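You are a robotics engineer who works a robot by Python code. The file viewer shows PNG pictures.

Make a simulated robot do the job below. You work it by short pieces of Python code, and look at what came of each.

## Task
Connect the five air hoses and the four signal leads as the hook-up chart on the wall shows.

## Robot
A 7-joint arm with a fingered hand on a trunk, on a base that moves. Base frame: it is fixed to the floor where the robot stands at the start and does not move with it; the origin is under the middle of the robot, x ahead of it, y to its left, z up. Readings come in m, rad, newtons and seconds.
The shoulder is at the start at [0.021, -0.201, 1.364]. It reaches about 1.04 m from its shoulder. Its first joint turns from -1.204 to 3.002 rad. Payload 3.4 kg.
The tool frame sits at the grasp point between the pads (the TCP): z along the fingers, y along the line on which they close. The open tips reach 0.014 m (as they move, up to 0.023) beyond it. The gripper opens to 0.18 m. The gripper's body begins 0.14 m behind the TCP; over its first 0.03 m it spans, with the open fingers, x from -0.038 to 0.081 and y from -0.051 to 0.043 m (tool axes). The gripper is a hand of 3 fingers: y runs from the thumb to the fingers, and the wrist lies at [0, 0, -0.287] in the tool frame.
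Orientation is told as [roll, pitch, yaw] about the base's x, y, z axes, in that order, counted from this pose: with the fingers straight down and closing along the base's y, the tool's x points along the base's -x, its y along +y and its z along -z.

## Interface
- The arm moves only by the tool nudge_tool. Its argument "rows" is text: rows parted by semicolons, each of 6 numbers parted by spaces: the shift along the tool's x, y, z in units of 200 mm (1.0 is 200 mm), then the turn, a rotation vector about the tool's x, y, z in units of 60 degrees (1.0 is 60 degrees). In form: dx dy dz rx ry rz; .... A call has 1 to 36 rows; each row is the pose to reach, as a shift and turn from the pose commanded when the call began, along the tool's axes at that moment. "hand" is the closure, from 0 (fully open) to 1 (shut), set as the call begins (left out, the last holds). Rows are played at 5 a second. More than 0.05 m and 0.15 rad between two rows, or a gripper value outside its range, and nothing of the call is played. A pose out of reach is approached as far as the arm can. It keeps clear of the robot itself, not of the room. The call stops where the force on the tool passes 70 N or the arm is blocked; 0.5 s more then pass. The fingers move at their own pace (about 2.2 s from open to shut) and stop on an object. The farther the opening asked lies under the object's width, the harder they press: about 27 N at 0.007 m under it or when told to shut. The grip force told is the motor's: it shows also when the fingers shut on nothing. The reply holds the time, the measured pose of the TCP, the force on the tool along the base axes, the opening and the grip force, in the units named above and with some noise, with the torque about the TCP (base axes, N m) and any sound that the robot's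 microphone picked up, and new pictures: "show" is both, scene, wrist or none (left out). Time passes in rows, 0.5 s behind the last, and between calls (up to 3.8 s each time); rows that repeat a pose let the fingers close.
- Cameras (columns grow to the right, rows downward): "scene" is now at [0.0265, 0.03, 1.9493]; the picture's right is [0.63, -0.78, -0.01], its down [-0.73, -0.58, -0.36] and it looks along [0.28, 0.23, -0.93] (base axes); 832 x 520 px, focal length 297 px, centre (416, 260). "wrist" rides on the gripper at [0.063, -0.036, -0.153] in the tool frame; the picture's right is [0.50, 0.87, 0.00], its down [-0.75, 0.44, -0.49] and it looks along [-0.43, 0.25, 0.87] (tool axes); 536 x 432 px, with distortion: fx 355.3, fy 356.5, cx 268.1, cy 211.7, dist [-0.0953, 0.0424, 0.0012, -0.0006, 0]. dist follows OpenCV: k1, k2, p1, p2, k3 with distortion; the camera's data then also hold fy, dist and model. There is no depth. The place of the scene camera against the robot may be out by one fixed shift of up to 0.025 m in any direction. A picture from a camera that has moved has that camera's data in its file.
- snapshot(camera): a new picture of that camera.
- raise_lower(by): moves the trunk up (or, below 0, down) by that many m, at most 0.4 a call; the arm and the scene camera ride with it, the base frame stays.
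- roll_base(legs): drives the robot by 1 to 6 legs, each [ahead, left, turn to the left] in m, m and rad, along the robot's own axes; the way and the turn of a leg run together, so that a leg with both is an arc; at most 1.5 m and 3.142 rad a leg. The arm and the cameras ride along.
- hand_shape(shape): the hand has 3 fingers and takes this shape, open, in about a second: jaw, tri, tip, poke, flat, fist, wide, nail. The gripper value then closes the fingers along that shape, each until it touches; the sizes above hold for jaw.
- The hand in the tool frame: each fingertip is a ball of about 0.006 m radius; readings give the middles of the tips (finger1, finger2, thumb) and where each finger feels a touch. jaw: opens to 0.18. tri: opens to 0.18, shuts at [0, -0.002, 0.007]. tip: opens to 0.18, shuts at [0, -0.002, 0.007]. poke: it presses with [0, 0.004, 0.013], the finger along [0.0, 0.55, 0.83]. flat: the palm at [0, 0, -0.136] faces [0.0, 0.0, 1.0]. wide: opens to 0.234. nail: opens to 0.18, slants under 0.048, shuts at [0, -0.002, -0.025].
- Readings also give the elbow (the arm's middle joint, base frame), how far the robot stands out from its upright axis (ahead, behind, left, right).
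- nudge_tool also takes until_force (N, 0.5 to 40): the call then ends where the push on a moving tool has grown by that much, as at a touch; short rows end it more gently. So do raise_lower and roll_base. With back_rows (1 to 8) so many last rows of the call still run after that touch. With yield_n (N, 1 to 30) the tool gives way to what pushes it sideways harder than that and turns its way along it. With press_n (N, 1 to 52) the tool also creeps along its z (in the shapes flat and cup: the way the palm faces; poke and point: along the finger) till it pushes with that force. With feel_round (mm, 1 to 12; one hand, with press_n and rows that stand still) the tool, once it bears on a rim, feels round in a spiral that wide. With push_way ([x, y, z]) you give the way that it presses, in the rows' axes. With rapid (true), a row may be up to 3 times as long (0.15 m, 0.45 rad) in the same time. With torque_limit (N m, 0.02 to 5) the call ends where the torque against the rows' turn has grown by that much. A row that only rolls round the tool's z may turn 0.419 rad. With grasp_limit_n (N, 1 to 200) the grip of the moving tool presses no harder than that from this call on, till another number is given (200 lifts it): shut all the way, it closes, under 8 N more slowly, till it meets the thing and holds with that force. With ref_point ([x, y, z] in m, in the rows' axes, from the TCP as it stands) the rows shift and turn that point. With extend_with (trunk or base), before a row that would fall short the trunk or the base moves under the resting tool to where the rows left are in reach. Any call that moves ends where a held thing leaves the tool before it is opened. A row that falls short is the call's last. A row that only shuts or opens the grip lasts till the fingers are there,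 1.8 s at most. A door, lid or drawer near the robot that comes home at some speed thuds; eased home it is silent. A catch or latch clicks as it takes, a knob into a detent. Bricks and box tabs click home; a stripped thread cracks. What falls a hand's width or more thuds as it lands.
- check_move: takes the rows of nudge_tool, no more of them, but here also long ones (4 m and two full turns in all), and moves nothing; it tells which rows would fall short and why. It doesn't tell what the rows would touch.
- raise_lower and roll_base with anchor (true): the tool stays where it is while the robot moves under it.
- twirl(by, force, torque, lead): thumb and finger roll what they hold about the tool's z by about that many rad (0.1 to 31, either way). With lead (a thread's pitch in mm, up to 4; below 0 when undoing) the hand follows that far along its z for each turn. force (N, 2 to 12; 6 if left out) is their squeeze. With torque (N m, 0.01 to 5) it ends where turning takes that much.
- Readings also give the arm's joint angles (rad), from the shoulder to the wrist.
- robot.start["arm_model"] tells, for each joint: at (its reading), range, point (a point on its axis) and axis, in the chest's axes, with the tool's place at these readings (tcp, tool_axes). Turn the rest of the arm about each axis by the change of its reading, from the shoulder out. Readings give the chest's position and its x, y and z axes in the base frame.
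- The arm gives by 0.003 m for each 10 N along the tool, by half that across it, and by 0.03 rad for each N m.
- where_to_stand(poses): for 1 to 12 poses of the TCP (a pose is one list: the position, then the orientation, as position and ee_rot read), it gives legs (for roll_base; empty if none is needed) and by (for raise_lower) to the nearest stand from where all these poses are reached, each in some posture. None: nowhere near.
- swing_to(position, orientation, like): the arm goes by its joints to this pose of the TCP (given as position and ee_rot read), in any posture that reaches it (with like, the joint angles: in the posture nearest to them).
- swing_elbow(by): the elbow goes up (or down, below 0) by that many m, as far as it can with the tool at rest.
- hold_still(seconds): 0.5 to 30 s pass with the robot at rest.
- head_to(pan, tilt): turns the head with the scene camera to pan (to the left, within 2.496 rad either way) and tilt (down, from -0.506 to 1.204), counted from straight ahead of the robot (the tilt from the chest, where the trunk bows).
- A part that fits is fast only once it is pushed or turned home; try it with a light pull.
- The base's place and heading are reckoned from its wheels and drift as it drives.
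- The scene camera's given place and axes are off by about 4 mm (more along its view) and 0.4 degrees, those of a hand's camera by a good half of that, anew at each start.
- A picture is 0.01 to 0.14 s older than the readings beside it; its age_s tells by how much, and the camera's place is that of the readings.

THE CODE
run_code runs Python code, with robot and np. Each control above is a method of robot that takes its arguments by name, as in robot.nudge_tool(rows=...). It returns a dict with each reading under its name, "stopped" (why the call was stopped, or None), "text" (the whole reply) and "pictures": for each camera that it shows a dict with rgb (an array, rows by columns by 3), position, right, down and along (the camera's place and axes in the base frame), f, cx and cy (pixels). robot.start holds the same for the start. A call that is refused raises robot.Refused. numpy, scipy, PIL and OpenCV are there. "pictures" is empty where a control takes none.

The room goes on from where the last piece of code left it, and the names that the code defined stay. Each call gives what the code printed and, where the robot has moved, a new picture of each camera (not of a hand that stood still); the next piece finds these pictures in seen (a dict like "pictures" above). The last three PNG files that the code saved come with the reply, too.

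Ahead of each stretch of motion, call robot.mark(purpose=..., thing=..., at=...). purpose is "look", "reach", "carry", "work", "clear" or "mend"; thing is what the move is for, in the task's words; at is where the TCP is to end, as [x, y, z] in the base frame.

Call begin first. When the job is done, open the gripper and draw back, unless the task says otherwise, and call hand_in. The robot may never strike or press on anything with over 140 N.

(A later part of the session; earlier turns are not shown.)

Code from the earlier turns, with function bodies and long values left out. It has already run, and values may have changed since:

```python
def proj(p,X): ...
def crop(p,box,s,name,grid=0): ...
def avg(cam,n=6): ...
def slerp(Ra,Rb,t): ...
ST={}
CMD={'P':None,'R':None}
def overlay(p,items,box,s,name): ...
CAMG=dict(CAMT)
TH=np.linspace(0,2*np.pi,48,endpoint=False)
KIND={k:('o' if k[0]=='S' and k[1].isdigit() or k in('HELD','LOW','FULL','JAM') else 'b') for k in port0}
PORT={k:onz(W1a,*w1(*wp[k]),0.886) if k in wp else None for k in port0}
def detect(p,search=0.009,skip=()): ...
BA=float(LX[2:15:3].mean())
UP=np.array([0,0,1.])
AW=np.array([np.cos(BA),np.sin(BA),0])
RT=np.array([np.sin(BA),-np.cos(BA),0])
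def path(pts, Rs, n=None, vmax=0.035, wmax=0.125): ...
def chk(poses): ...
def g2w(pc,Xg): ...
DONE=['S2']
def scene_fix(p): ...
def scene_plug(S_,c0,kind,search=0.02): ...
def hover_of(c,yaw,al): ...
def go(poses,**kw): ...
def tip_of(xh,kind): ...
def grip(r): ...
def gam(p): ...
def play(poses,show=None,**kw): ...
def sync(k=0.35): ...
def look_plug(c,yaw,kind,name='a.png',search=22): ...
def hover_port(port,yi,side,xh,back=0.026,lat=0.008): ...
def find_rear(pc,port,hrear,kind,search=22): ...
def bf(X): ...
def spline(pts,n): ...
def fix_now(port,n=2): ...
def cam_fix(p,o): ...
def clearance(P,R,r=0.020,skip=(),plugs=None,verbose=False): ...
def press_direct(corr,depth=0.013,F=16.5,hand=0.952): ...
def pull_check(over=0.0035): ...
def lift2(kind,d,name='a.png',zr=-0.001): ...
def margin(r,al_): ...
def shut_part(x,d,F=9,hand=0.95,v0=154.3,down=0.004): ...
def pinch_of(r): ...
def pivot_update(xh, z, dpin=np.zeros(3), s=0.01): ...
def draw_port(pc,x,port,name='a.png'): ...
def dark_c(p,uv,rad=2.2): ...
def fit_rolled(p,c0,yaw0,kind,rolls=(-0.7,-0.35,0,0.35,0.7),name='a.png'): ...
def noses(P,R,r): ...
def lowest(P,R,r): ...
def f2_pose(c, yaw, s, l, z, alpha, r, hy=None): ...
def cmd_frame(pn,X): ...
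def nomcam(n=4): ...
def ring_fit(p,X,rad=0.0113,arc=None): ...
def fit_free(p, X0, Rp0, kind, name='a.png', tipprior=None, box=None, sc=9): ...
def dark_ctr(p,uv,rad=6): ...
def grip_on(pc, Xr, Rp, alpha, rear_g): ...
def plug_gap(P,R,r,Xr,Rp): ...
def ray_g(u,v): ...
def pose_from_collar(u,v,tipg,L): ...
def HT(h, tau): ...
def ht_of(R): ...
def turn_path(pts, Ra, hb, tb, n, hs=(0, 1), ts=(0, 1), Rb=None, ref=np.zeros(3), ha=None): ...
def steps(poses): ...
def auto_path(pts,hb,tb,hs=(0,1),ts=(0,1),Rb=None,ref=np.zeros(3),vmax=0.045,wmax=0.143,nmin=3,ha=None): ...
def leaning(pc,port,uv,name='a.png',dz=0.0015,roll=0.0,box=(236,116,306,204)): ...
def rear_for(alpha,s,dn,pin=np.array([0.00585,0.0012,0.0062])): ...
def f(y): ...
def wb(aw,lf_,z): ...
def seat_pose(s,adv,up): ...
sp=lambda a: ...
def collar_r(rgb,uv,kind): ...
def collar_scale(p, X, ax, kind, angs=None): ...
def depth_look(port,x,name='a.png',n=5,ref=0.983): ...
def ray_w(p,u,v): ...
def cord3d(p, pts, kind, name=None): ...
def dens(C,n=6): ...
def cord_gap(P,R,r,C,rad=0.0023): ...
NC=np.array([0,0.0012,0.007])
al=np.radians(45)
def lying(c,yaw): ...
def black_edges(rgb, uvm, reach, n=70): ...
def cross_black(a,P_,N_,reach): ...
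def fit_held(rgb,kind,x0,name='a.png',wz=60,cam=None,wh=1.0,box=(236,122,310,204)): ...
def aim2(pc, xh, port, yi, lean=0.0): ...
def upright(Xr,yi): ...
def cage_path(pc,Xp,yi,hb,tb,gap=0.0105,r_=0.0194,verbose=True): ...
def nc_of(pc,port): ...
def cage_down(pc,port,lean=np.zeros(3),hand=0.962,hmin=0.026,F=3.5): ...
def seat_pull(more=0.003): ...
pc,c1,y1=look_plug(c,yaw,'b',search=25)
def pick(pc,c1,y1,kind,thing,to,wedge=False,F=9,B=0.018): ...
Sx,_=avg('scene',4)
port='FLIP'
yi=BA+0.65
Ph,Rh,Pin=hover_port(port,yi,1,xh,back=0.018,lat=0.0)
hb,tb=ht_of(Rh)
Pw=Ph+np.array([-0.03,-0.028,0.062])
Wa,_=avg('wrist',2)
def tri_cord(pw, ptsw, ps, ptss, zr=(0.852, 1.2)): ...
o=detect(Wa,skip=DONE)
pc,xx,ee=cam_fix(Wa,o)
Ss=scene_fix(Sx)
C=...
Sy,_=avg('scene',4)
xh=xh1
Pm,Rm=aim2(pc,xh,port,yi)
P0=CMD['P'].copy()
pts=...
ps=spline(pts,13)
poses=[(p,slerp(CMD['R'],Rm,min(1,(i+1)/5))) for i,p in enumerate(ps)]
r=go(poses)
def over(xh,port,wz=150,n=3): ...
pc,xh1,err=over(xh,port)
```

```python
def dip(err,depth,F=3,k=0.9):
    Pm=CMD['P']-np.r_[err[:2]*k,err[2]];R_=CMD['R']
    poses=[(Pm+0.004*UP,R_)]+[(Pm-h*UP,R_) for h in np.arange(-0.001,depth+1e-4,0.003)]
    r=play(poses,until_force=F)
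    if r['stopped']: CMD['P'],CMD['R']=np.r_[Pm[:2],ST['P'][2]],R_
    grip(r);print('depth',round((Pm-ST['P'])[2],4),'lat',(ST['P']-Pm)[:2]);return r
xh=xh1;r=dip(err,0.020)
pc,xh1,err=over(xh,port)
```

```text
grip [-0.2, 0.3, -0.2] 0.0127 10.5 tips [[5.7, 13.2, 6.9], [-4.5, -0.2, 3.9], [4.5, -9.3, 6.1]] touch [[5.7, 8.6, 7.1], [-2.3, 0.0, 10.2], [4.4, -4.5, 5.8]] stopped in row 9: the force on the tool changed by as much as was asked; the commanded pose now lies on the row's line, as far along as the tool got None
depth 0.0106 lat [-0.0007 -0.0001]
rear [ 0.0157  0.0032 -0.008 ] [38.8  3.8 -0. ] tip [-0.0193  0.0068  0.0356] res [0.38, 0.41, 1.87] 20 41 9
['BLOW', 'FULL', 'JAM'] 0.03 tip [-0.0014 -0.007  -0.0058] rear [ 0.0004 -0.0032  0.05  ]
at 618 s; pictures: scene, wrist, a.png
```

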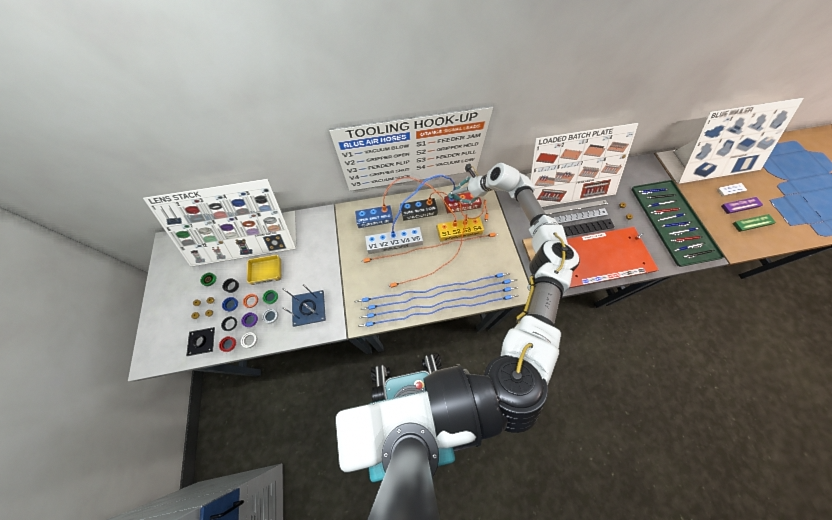

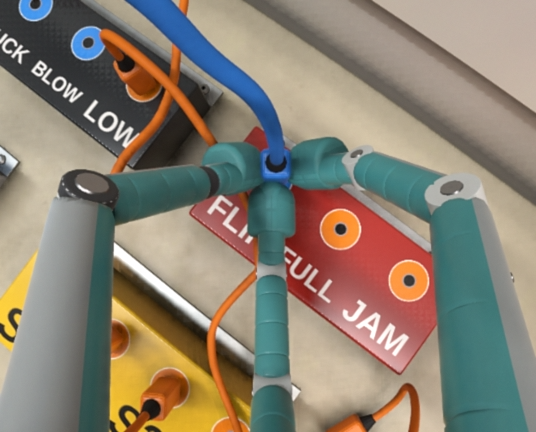

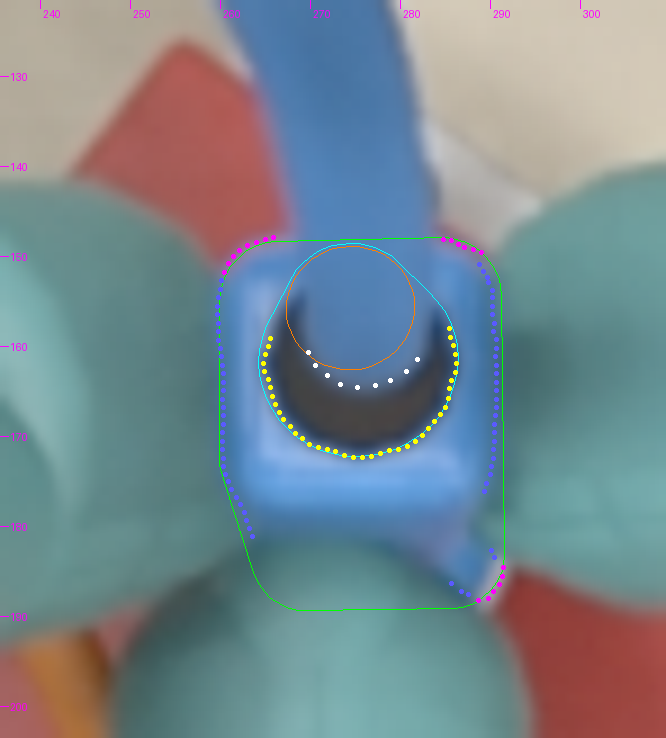

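```python
def to_cage(pc,port,Xp,yi,hb,tb,hrear):
    poses=cage_path(pc,Xp,yi,hb,tb)
    robot.mark(purpose='work',thing='press the plug home in '+port,at=poses[-1][0].tolist())
    r=go([(CMD['P'].copy(),CMD['R'])]+poses,hand=0.86);grip(r)
    pc,o=fix_now(port,3);lean,cpx,rad=find_rear(pc,port,hrear,KIND[port],25);print(list(o),'lean',lean,'NC',nc_of(pc,port))
    overlay(gam(pc),[('hull',cpx+np.c_[np.cos(TH),np.sin(TH)]*rad,(0,255,255)),('pts',proj(pc,PORT[port]+np.outer([0,hrear],UP)),(255,0,0)),('pts',proj(CAMG,NC),(0,255,0))],(215,115,325,225),7,'a.png');return pc,lean
Xp=PORT[port]+np.array([0.0005,-0.001,0.044])
for hb,tb in ((1.0,20),(0.9,19),(0.77,19)):
    ps=cage_path(pc,Xp,yi,hb,np.radians(tb),verbose=False);t=chk(ps+[(ps[-1][0]-0.032*UP,ps[-1][1])]);print(hb,tb,t[:100])
    if t.startswith('every'): break
pc,lean=to_cage(pc,port,Xp,yi,hb,np.radians(tb),0.044)
```

```text
1.0 20 every row is in reach
4 every row is in reach [-0.0, 0.0018, 0.0058, 0.0057] (0.016, 'f2 thimble / block')
grip [0.2, -0.7, 0.8] 0.0267 0.1 tips [[10.0, 16.9, 8.4], [-19.4, 0.2, 6.4], [9.4, -16.4, 7.2]] touch [] None None
['S4', 'FULL', 'JAM'] lean [-0.0009  0.0009  0.    ] NC [-0.0006 -0.0028  0.055 ]
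at 621 s; pictures: scene, wrist, a.png
```

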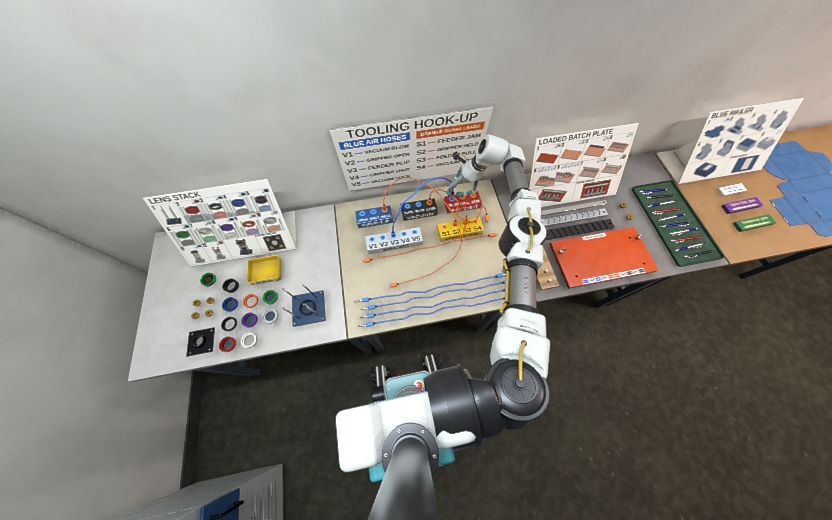

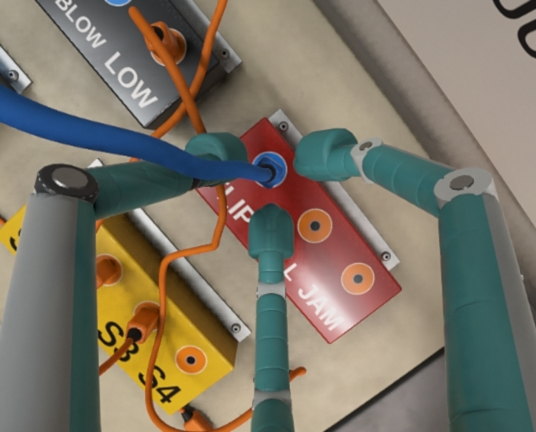

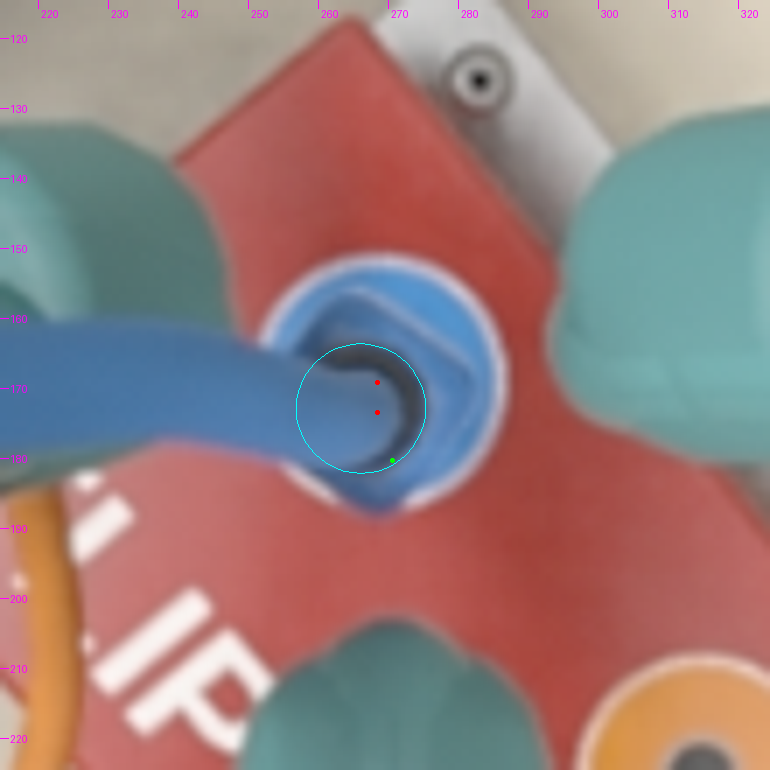

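```python
def press_home(pc,port,Fmax=24,target=0.0295):
    P1=CMD['P'].copy();R_=CMD['R'];z0=ST['P'].copy();nc0=nc_of(pc,port)
    robot.mark(purpose='work',thing='press the plug home in '+port,at=(P1-(nc0[2]-target)*UP).tolist())
    h=0;todo=nc0[2]-target
    while h<todo+0.0165:
        n=3 if h+0.009<todo+0.004 else (2 if h+0.006<todo+0.0085 else 1)
        r=play([(P1-(h+0.003*(i+1))*UP,R_) for i in range(n)]);h+=0.003*n
        e=nc0+ST['P']-z0;print(round(h,3),'NC',(e*1000).round(1),r['force'],r.get('heard'),r['stopped'])
        if r.get('heard') or r['stopped'] or r['force'][2]>Fmax or np.hypot(*r['force'][:2])>9 or e[2]<target-0.005 or np.hypot(*e[:2])>0.007: break
    grip(r);pc,o=fix_now(port,3);print(list(o),'NC',nc_of(pc,port));crop(gam(pc),(215,115,325,225),7,'b.png',10);return r
pc=cage_down(pc,port,lean*0.5)
if 0.04<nc_of(pc,port)[2]<0.056: r=press_home(pc,port)
```

```text
grip [-0.2, -0.3, 0.1] 0.0106 4.8 tips [[6.3, 8.6, 6.7], [-11.4, 0.7, 7.7], [5.3, -9.0, 7.3]] touch [None, [-9.8, 3.2, 14.3], None] None None
grip [-0.5, -1.6, 0.8] 0.01 5.3 tips [[4.8, 8.4, 6.0], [-5.1, 0.9, 5.9], [4.4, -7.8, 6.3]] touch [None, [-2.1, -0.3, 8.5], None] stopped in row 3: the force on the tool changed by as much as was asked; the commanded pose now lies on the row's line, as far along as the tool got None
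['S4', 'FULL', 'JAM'] NC [0.0003 0.0018 0.0526]
0.009 NC [-1.1  0.1 45.6] [-0.5, -0.7, 5.1] None None
0.018 NC [ 0.1  0.3 43.7] [-2.3, -2.8, 12.6] None None
0.027 NC [ 1.3 -1.5 37.4] [-5.7, -4.0, 20.6] None None
0.03 NC [-0.4 -0.8 29.7] [-3.6, -4.6, 13.6] None None
0.033 NC [ 1.6 -0.8 27.3] [-4.7, -4.3, 15.1] snap None
grip [-4.7, -4.3, 15.1] 0.011 7.6 tips [[5.1, 7.6, 5.4], [-5.0, -0.1, 4.3], [4.2, -8.8, 6.5]] touch [[3.9, 3.5, 5.9], [-3.9, -0.8, 10.0], [2.6, -4.1, 6.6]] None snap
['S4', 'FULL', 'JAM'] NC [ 0.0007 -0.0014  0.0283]
at 629 s; pictures: scene, wrist, a.png, b.png
```

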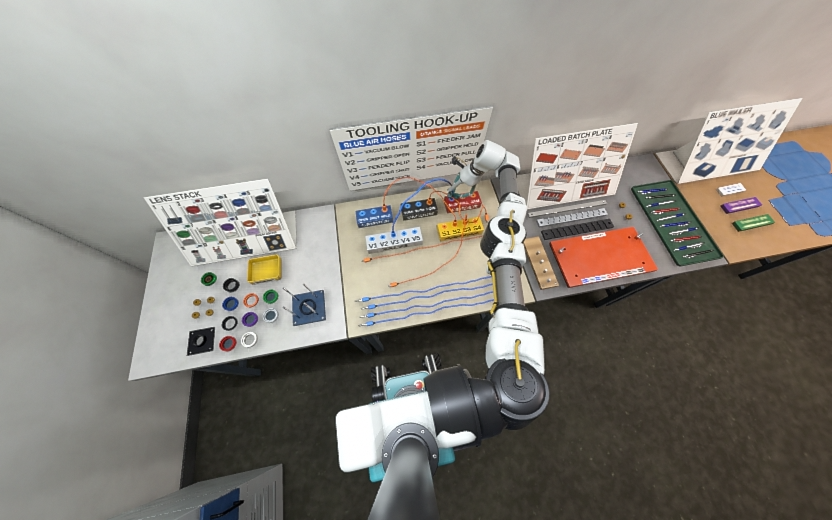

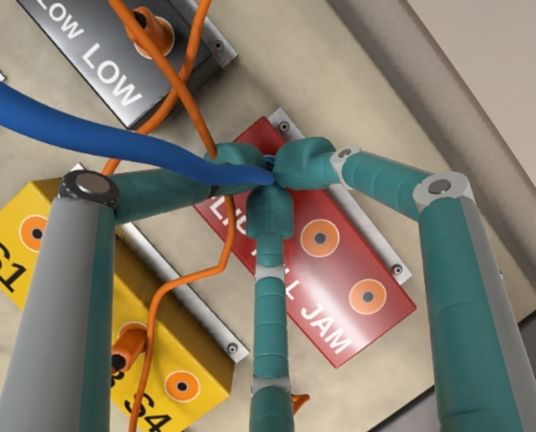

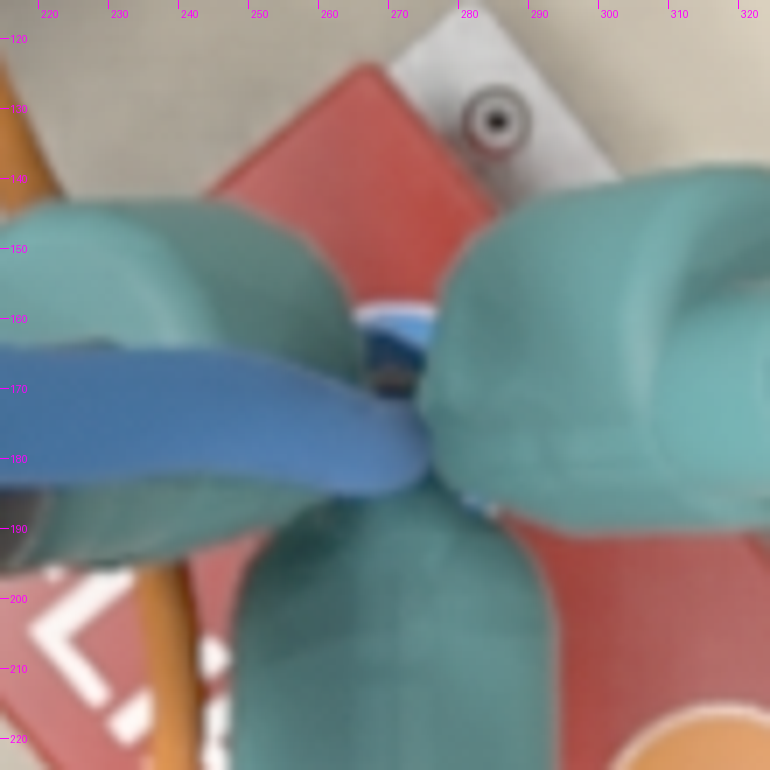

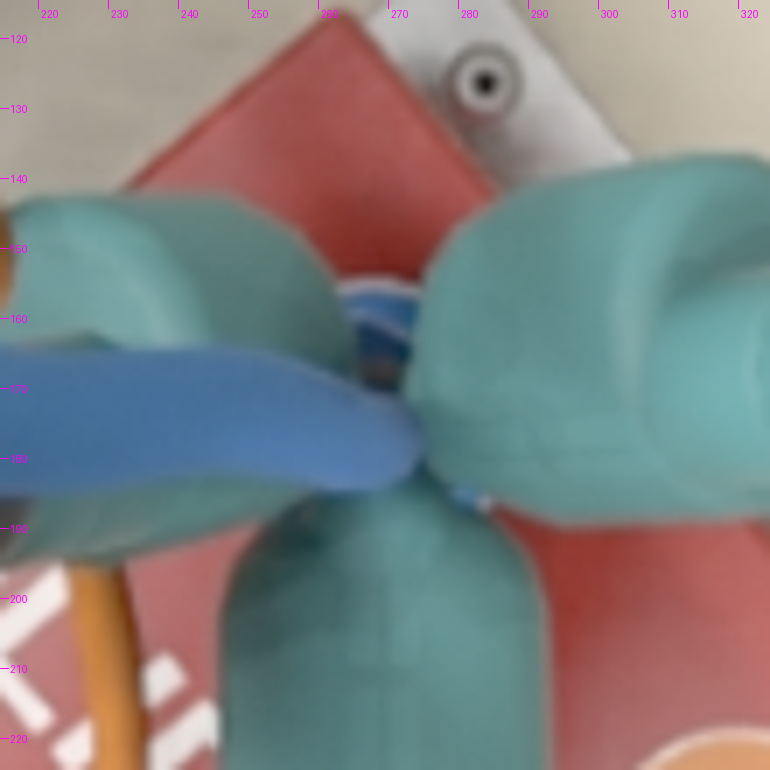

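```python
r=seat_pull(0)
DONE.append('FLIP')
c,yy,sz=scene_plug(Ss,np.array([0.494,0.339]),'o',0.02);print(c,yy+np.pi/2);yaw=1.75
Pa,Rk,Pk=hover_of(c,yaw,al);hb,tb=ht_of(Rk)
P0=CMD['P']-0.001*UP;R_=CMD['R'];h0,t0=ht_of(R_);hd=np.array([np.cos(h0),np.sin(h0),0])
poses=[(P0,R_)]+auto_path([P0,P0-0.02*hd+0.018*UP,P0-0.06*hd+0.07*UP+[-0.015,0,0],[0.70,-0.04,1.05],[0.55,0.05,1.04],[0.50,0.21,0.98],Pa],hb,tb,hs=(0.3,0.95),ts=(0.35,1),Rb=Rk,ha=h0)
print(len(poses),steps(poses),chk(poses+[(Pk,Rk)]))
robot.mark(purpose='clear',thing='air hose plug in FEEDER FLIP',at=poses[9][0].tolist())
r=play(poses[:10],hand=0.86,grasp_limit_n=9);grip(r)
robot.mark(purpose='reach',thing='free plug of the S3 signal lead',at=list(Pk))
r=go(poses[10:]);sync();grip(r)
pc,c1,y1=look_plug(c,yaw,'o',search=25)
x=fit_rolled(pc,c1,y1,'o',name='a.png')
Sx,_=avg('scene',4);crop(gam(Sx),(355,155,525,275),6,'b.png',10)
```

```text
grip [-3.2, -2.5, -0.6] 0.0073 5.3 tips [[4.3, 7.5, 7.0], [-6.2, 0.1, 4.2], [4.9, -8.9, 7.0]] touch [[2.6, 4.1, 9.2], [-2.5, 0.4, 7.9], [1.8, -3.8, 9.3]] None None
rose [1.  0.3 2.6]
['S4', 'FULL', 'JAM'] NC [-0.0003 -0.0009  0.0315]
[0.493  0.3392 0.857 ] 1.768964249644595
Traceback (most recent call last):
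  File "code280", line 6, in <module>
    poses=[(P0,R_)]+auto_path([P0,P0-0.02*hd+0.018*UP,P0-0.06*hd+0.07*UP+[-0.015,0,0],[0.70,-0.04,1.05],[0.55,0.05,1.04],[0.50,0.21,0.98],Pa],hb,tb,hs=(0.3,0.95),ts=(0.35,1),Rb=Rk,ha=h0)
                    ~~~~~~~~~^^^^^^^^^^^^^^^^^^^^^^^^^^^^^^^^^^^^^^^^^^^^^^^^^^^^^^^^^^^^^^^^^^^^^^^^^^^^^^^^^^^^^^^^^^^^^^^^^^^^^^^^^^^^^^^^^^^^^^^^^^^^^^^^^^^^^^^^^^^^^^^^^^^^^^^^^^^^^
  File "code210", line 6, in auto_path
    raise RuntimeError('too long %s %s'%(v,w))
RuntimeError: too long 0.029 0.149
at 631 s; pictures: scene, wrist, a.png
```

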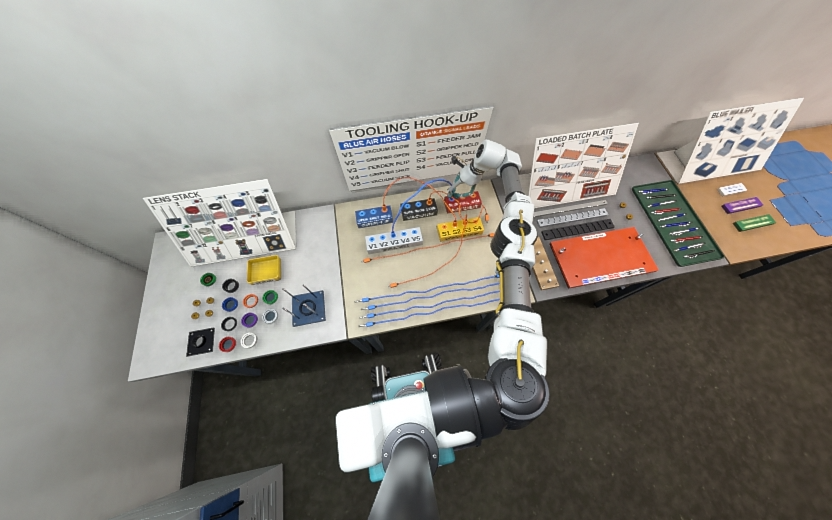

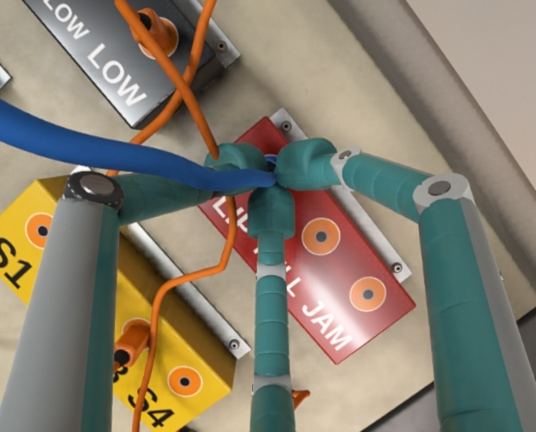

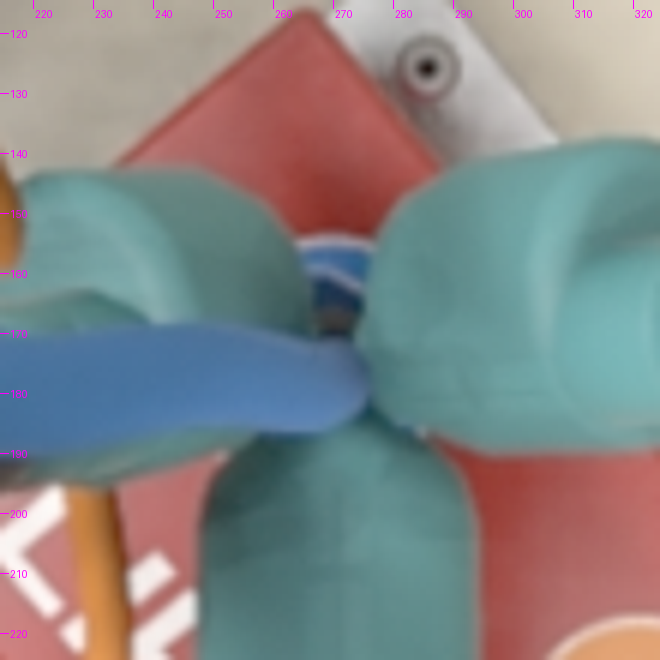

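```python
def auto_path(pts,hb,tb,hs=(0,1),ts=(0,1),Rb=None,ref=np.zeros(3),vmax=0.045,wmax=0.143,nmin=3,ha=None):
    for n in range(nmin,70):
        poses=turn_path(pts,CMD['R'],hb,tb,n,hs,ts,Rb,ref,ha);v,w=steps(poses)
        if v<=vmax and w<=wmax: return poses
    raise RuntimeError('too long %s %s'%(v,w))
poses=[(P0,R_)]+auto_path([P0,P0-0.02*hd+0.018*UP,P0-0.06*hd+0.07*UP+[-0.015,0,0],[0.70,-0.04,1.05],[0.55,0.05,1.04],[0.50,0.21,0.98],Pa],hb,tb,hs=(0.28,0.97),ts=(0.3,1),Rb=Rk,ha=h0)
print(len(poses),steps(poses),chk(poses[:13]))
robot.mark(purpose='clear',thing='air hose plug in FEEDER FLIP',at=poses[12][0].tolist())
r=go(poses[:13],hand=0.86,grasp_limit_n=9);grip(r)
robot.mark(purpose='reach',thing='free plug of the S3 signal lead',at=list(Pk))
if np.linalg.norm(r['force'])<3:
    r=go(poses[13:]);sync();grip(r)
    pc,c1,y1=look_plug(c,yaw,'o',search=25)
    x=fit_rolled(pc,c1,y1,'o',name='a.png')
Sx,_=avg('scene',4);crop(gam(Sx),(355,155,525,275),6,'b.png',10)
```

```text
37 (np.float64(0.029), 0.141) every row is in reach
grip [0.4, 0.5, -0.1] 0.0252 0.0 tips [[10.2, 17.3, 7.7], [-18.9, 0.4, 7.1], [9.3, -16.5, 7.7]] touch [] None None
grip [-0.4, 0.0, -0.5] 0.0252 0.1 tips [[10.2, 17.3, 7.7], [-18.9, 0.4, 7.1], [9.3, -16.5, 7.7]] touch [] None None
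plug [0.4919 0.3419 0.8565] 1.769 res 0.07 62 ports []
plug [0.4918 0.3427 0.8561] yaw 1.769 roll/pitch [-0.2 -0.5] 61
at 642 s; pictures: scene, wrist, a.png, b.png
```

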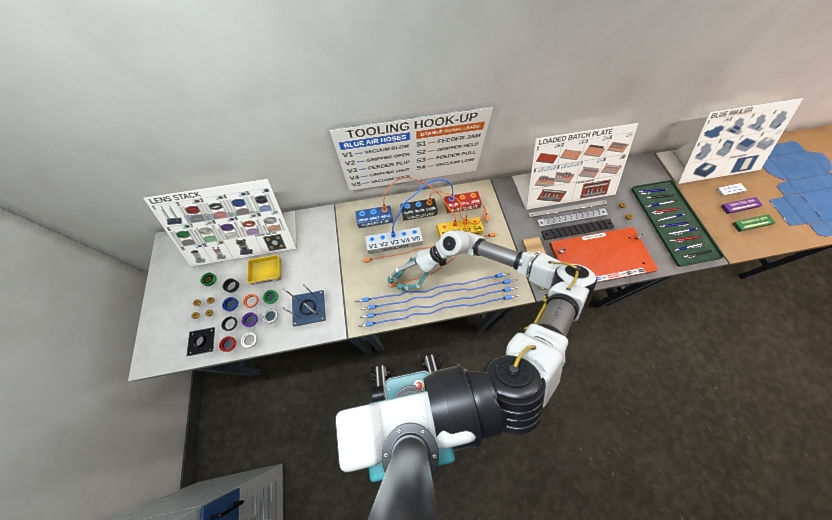

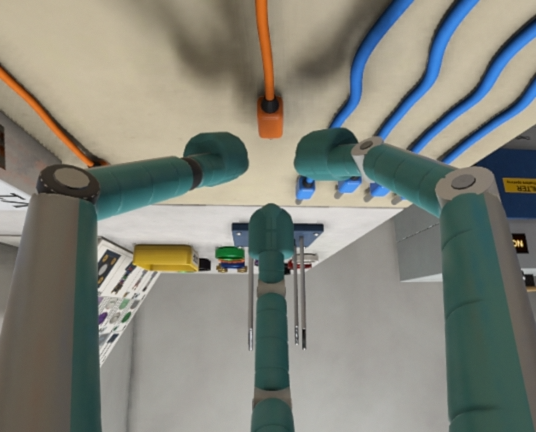

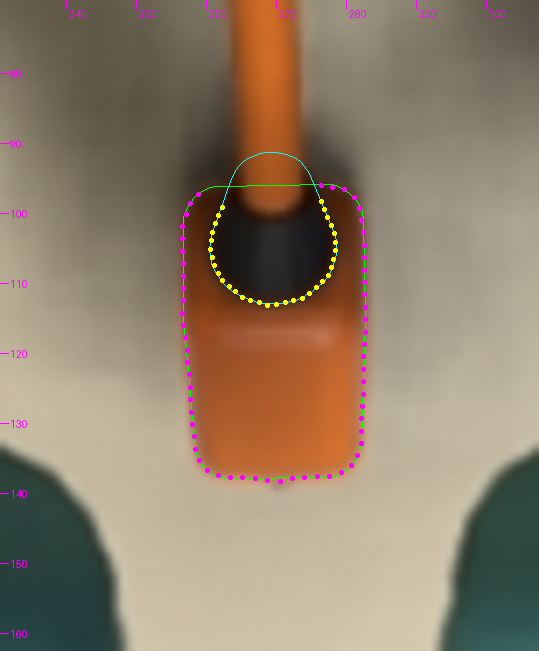

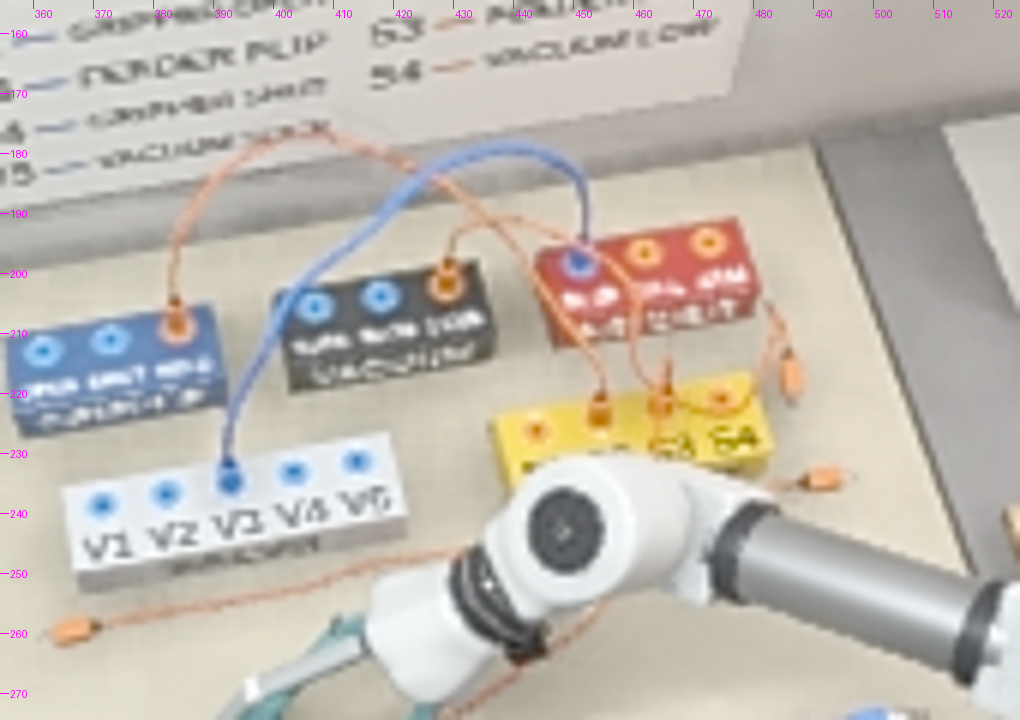

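```python
xh,d=pick(pc,c1,y1,'o','S3 signal lead plug','FULL',wedge=False,F=12)
```

```text
stop stopped in row 6:  of 6 off [ 0.0017  0.0018 -0.0009] [None, None, [0.0045, -0.0198, 0.0136]]
before shut: rear [0.0146 0.0024 0.0033] [45.1 -0.1  0.2] 0.14 120 33
shift [-0.0013  0.0005  0.    ]
grip [0.1, 1.0, 5.5] 0.0154 12.6 tips [[3.8, 12.1, 5.4], [-8.5, 0.2, 5.8], [6.3, -10.7, 6.3]] touch [[5.5, 7.3, 5.5], [-6.2, 1.2, 11.9], [5.3, -6.0, 5.8]] None None
margin 4.2
grip [0.4, -0.5, 0.2] 0.0149 8.4 tips [[6.1, 10.7, 6.3], [-4.5, 0.3, 5.3], [6.3, -10.7, 6.3]] touch [[5.4, 7.2, 5.9], [-1.0, -0.7, 8.4], [6.0, -6.2, 5.6]] None None
held [0.0112 0.0013 0.002 ] [32.3  0.2 -0.6] [-0.0081  0.0014  0.0324] [np.float64(0.17056783446668078), 37, 36]
margin 4.3
rear [0.0118 0.0013 0.0004] [34.1 -1.2 -1. ] tip [-0.0084  0.0005  0.0302] res [0.46, 0.14, 0.19] 30 36 10
at 647 s; pictures: scene, wrist, b.png, a.png
```

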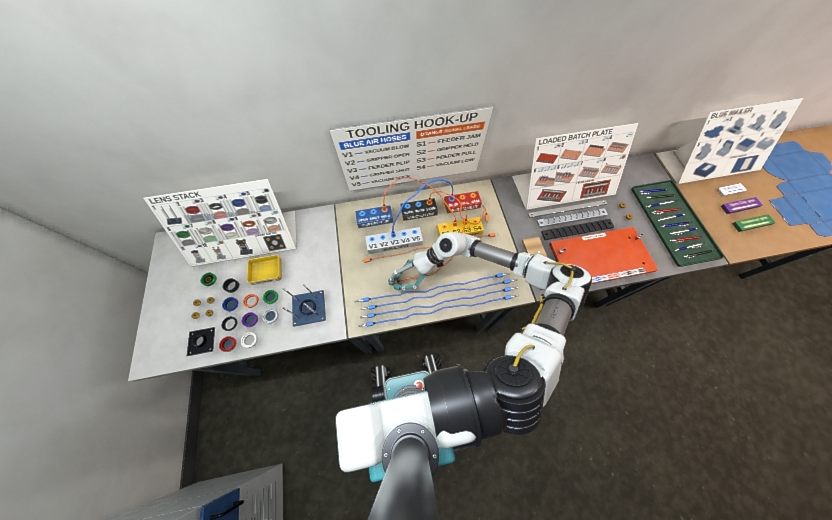

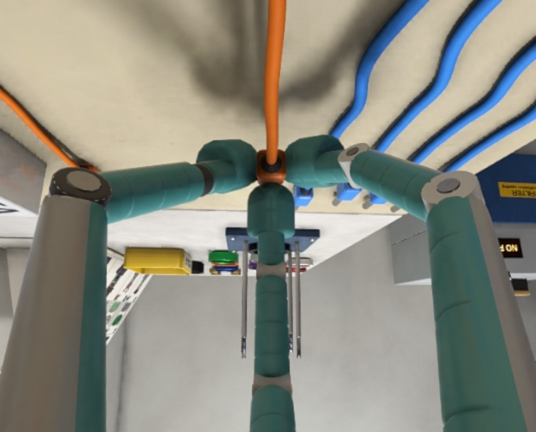

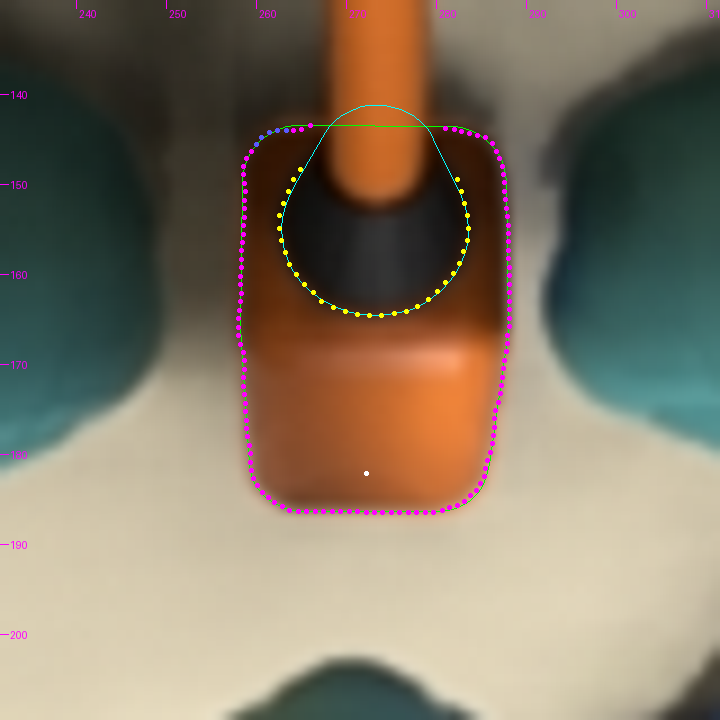

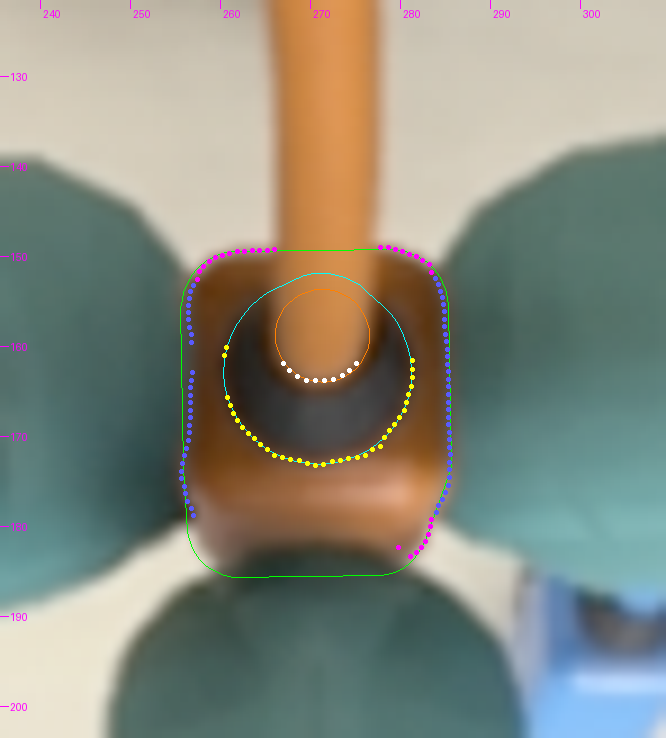

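```python
port='FULL';yi=0.95;xh[3]=np.radians(33.3)
Ph,Rh,Pin=hover_port(port,yi,1,xh,back=0.014,lat=0.0);hb,tb=ht_of(Rh)
Pw=Ph+np.array([-0.004,-0.008,0.03]);P0=CMD['P'].copy()
poses=auto_path([P0,P0+[0.02,-0.05,0.08],[0.59,0.09,1.09],[0.71,-0.04,1.10],[0.81,-0.025,1.04],Pw],hb,tb,hs=(0.1,0.8),ts=(0.03,0.6),Rb=Rh,vmax=0.035,wmax=0.135)
print(len(poses),Pw,chk(poses[-30:]+[(Ph,Rh),(Pin,Rh)]),clearance(Pin,Rh,0.012))
r=go(poses);sync();grip(r)
pc,xh1,err=over(xh,port)
Sx,_=avg('scene',4);crop(gam(Sx),(385,145,525,265),7,'b.png',10)
```

```text
39 [ 0.8416 -0.0054  0.9676] every row is in reach (-0.0007, 'f2 thimble / block')
Traceback (most recent call last):
  File "code283", line 6, in <module>
    r=go(poses);sync();grip(r)
  File "code39", line 6, in go
    t=chk(poses)
  File "code27", line 28, in chk
    t=robot.check_move(rows=rows_rel(CMD['P'],CMD['R'],poses))['text'].split('\n')[0];return t
      ~~~~~~~~~~~~~~~~^^^^^^^^^^^^^^^^^^^^^^^^^^^^^^^^^^^^^^^^
Refused: the rows must be a list of 1 to 36 entries
at 647 s; pictures: scene, wrist
```

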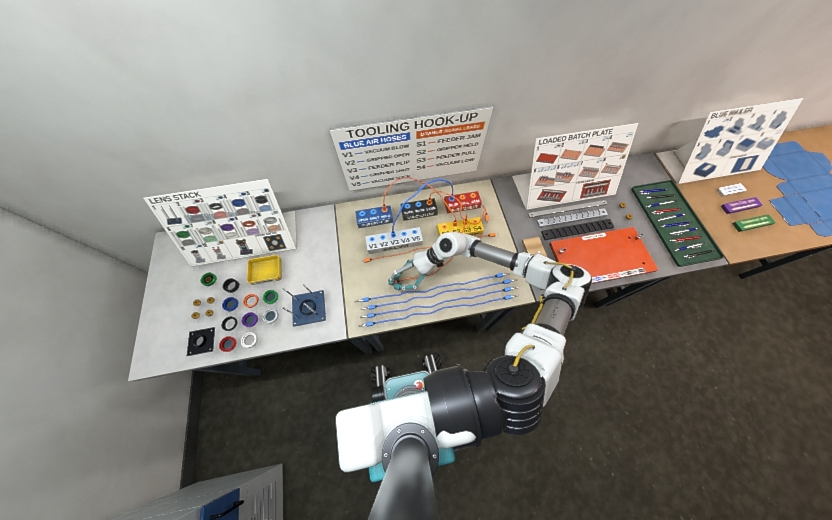

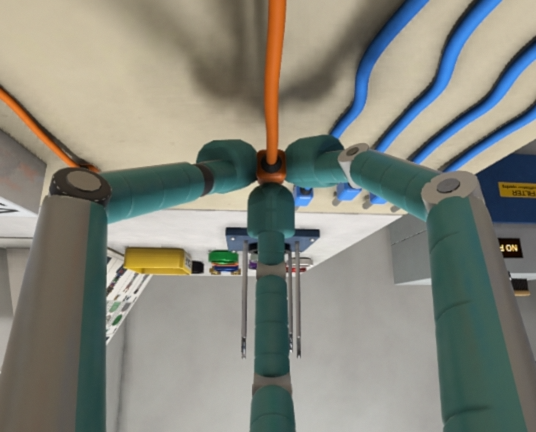

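```python
poses=auto_path([P0,P0+[0.02,-0.05,0.08],[0.59,0.09,1.09],[0.71,-0.04,1.10],[0.81,-0.025,1.04],Pw],hb,tb,hs=(0.05,0.85),ts=(0.03,0.65),Rb=Rh,vmax=0.04,wmax=0.143)
print(len(poses))
r=go(poses);sync();grip(r)
pc,xh1,err=over(xh,port)
Sx,_=avg('scene',4);crop(gam(Sx),(385,145,525,265),7,'b.png',10)
```

```text
34
grip [-0.8, -0.2, -0.9] 0.0157 8.7 tips [[6.6, 10.6, 5.9], [-5.6, -0.6, 4.4], [6.3, -10.7, 6.3]] touch [[6.5, 6.8, 5.5], [-0.5, -0.5, 8.1], [6.0, -7.2, 6.1]] None None
rear [0.0111 0.0014 0.0003] [30.9 -1.2 -3.2] tip [-0.0073  0.0007  0.0311] res [0.4, 0.09, 0.08] 5 38 9
['S4', 'JAM'] 0.05 tip [-0.0124 -0.0176  0.0445] rear [-0.0133 -0.0188  0.0805]
at 655 s; pictures: scene, wrist, a.png, b.png
```

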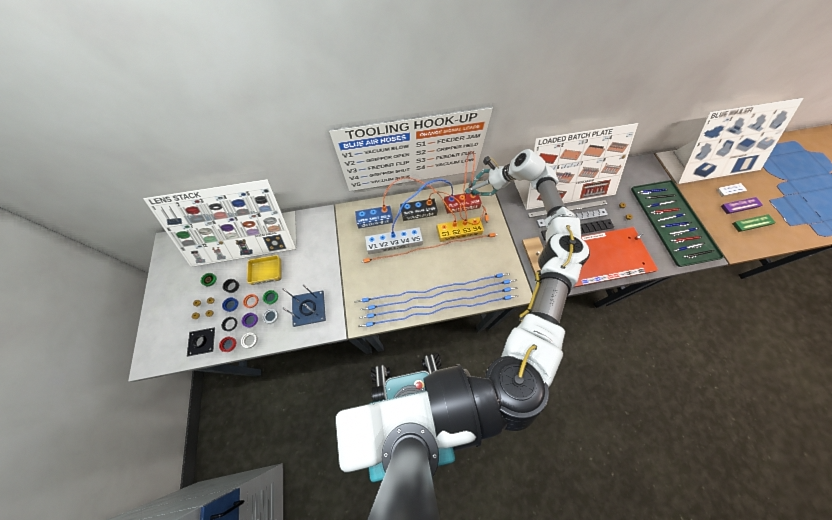

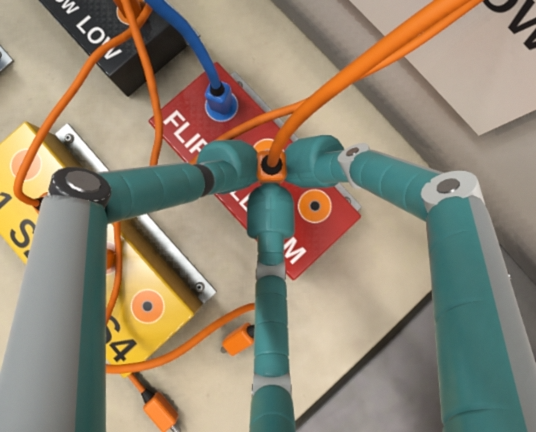

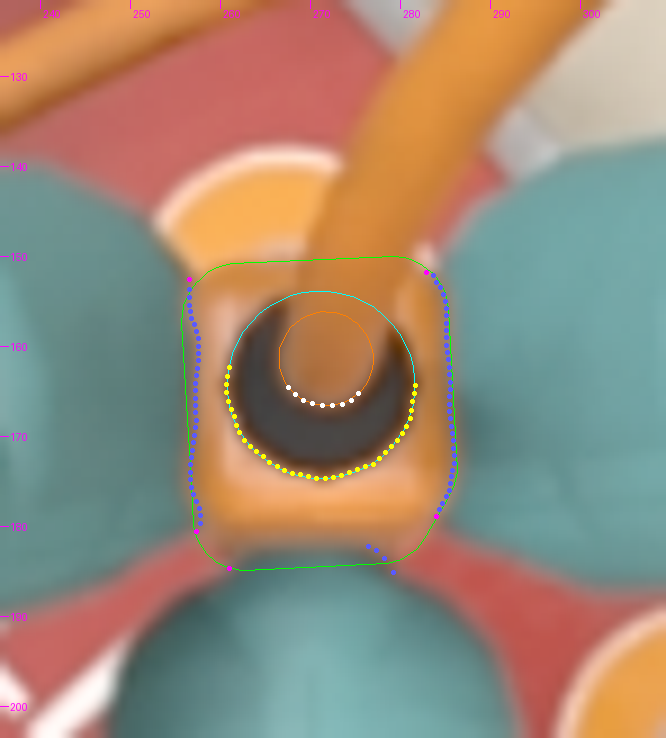

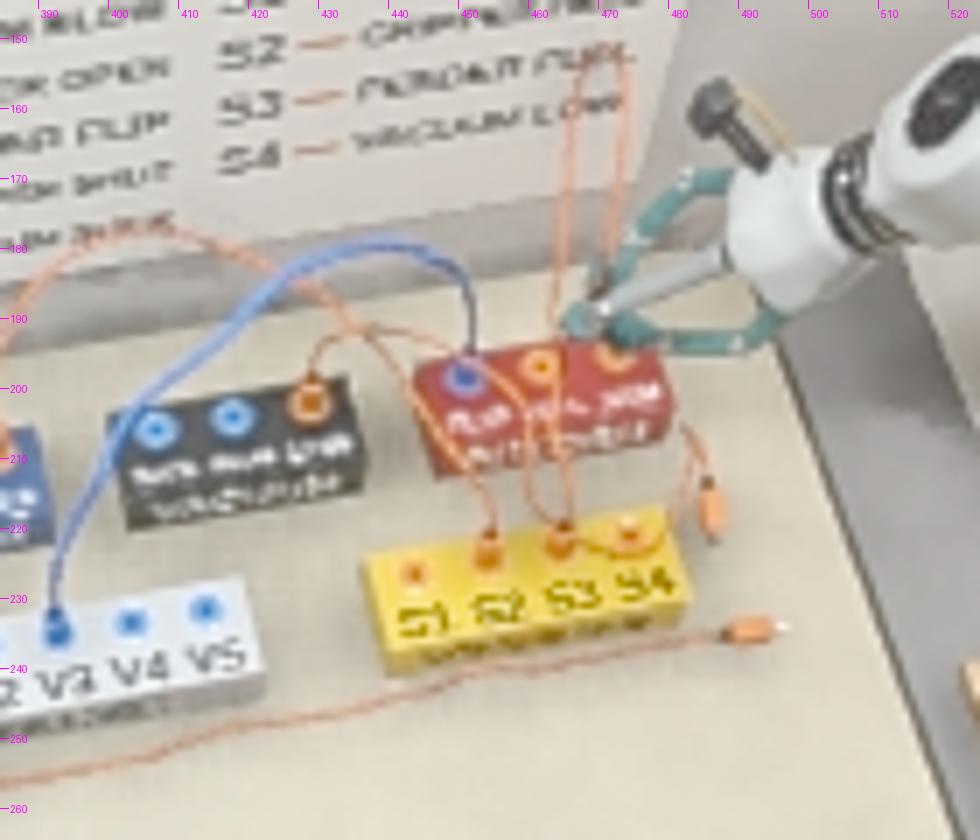

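```python
Ss=scene_fix(Sx)
C=tri_cord(pc,[(226,135),(245,123),(265,116),(300,104),(330,92)],Ss,[(465.5,219),(465,208),(464,198),(463.3,190),(464.3,180),(465.3,168),(466.5,158),(469,153)],(0.90,1.12))
print(np.c_[np.array([bf(X[:3])-bf(PORT[port]) for X in C])*1000,C[:,3]].round(1))
print((np.array([bf(X)-bf(PORT[port]) for X in cord3d(pc,[(230,131),(245,123),(265,116),(290,108)],'o')])*1000).round())
C=tri_cord(pc,[(285,135),(310,105),(350,75),(400,38),(440,12)],Ss,[(471,186),(472,175),(473.5,163),(473.5,155),(471,152)],(0.95,1.2))
print(np.c_[np.array([bf(X[:3])-bf(PORT[port]) for X in C])*1000,C[:,3]].round(1))
print((bf(g2w(pc,tip_of(xh1,'o')))-bf(PORT[port]))*1000)
crop(gam(pc),(150,60,380,240),4,'a.png',20)
```

```text
[[-20.5   9.6  71.9   0. ]
 [-10.3   6.7  75.8   0.1]
 [ -0.2   3.5  73.    0.1]
 [ 17.4  -3.2  71.3   0.1]
 [ 33.1  -8.7  70.9   0.1]]
[[-20.   6.  97.]
 [-18.  -3. 121.]
 [ 35.  35. -83.]
 [ 13.  -1.  67.]]
[[-11.9 -18.2 123.4   0.1]
 [ -4.3 -19.3 140.3   0.1]
 [  5.9 -22.3 150.8   0.1]
 [ 16.6 -25.5 161.6   0.2]
 [ 25.  -27.9 166.6   0.1]]
[-14.3889 -16.0343  44.4864]
at 655 s; pictures: a.png
```

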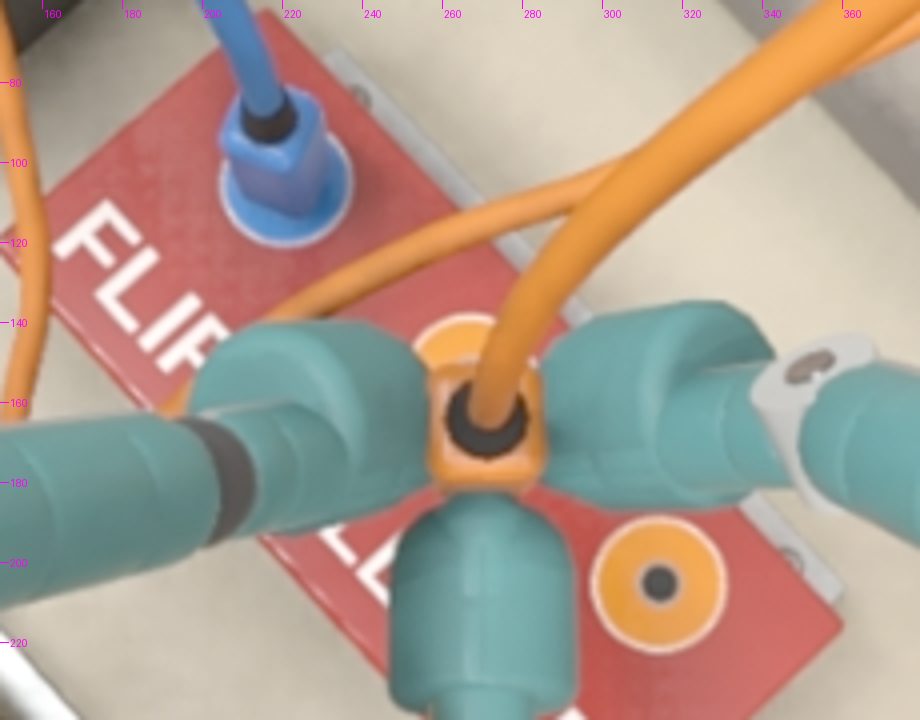

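```python
xh=xh1
Pm,Rm=aim2(pc,xh,port,yi);P0=CMD['P'].copy()
r=go(path([P0,Pm+0.022*UP+0.006*RT-0.003*AW,Pm+0.005*UP],[CMD['R'],Rm],n=5));grip(r)
pc,xh1,err=over(xh,port)
if np.hypot(*err[:2])<0.0045 and abs(xh1[3]-xh[3])<0.1:
    xh=xh1;r=dip(err,0.014,F=4)
    pc,xh1,err=over(xh,port)
```

```text
grip [-0.9, -0.7, -0.6] 0.0149 8.5 tips [[3.7, 11.7, 6.0], [-4.4, 0.5, 5.0], [6.3, -10.7, 6.3]] touch [[5.0, 7.0, 6.7], [-1.0, 1.3, 6.9], [5.8, -5.3, 5.7]] None None
rear [ 0.0114  0.0023 -0.0012] [29.3 -2.5 -2. ] tip [-0.0062  0.0007  0.0302] res [0.97, 0.11, 0.14] 7 37 9
['S4', 'JAM'] 0.03 tip [0.0005 0.0004 0.0077] rear [ 0.0005 -0.001   0.0436]
grip [-0.2, -2.5, -0.5] 0.0147 12.1 tips [[4.2, 11.8, 5.4], [-4.1, 0.7, 4.7], [5.5, -10.0, 5.7]] touch [[3.6, 7.2, 5.8], [-1.2, 1.4, 8.8], [5.3, -6.2, 6.7]] stopped in row 7: the force on the tool changed by as much as was asked; the commanded pose now lies on the row's line, as far along as the tool got None
depth 0.0053 lat [-0.0012  0.0005]
rear [ 0.0125  0.002  -0.0023] [28.9  0.3 -0. ] tip [-0.0049  0.0022  0.0292] res [1.27, 0.15, 0.17] 5 38 10
['S4', 'JAM'] 0.01 tip [ 0.0007 -0.     -0.0054] rear [-0.0008 -0.0005  0.0306]
at 659 s; pictures: scene, wrist, a.png
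```

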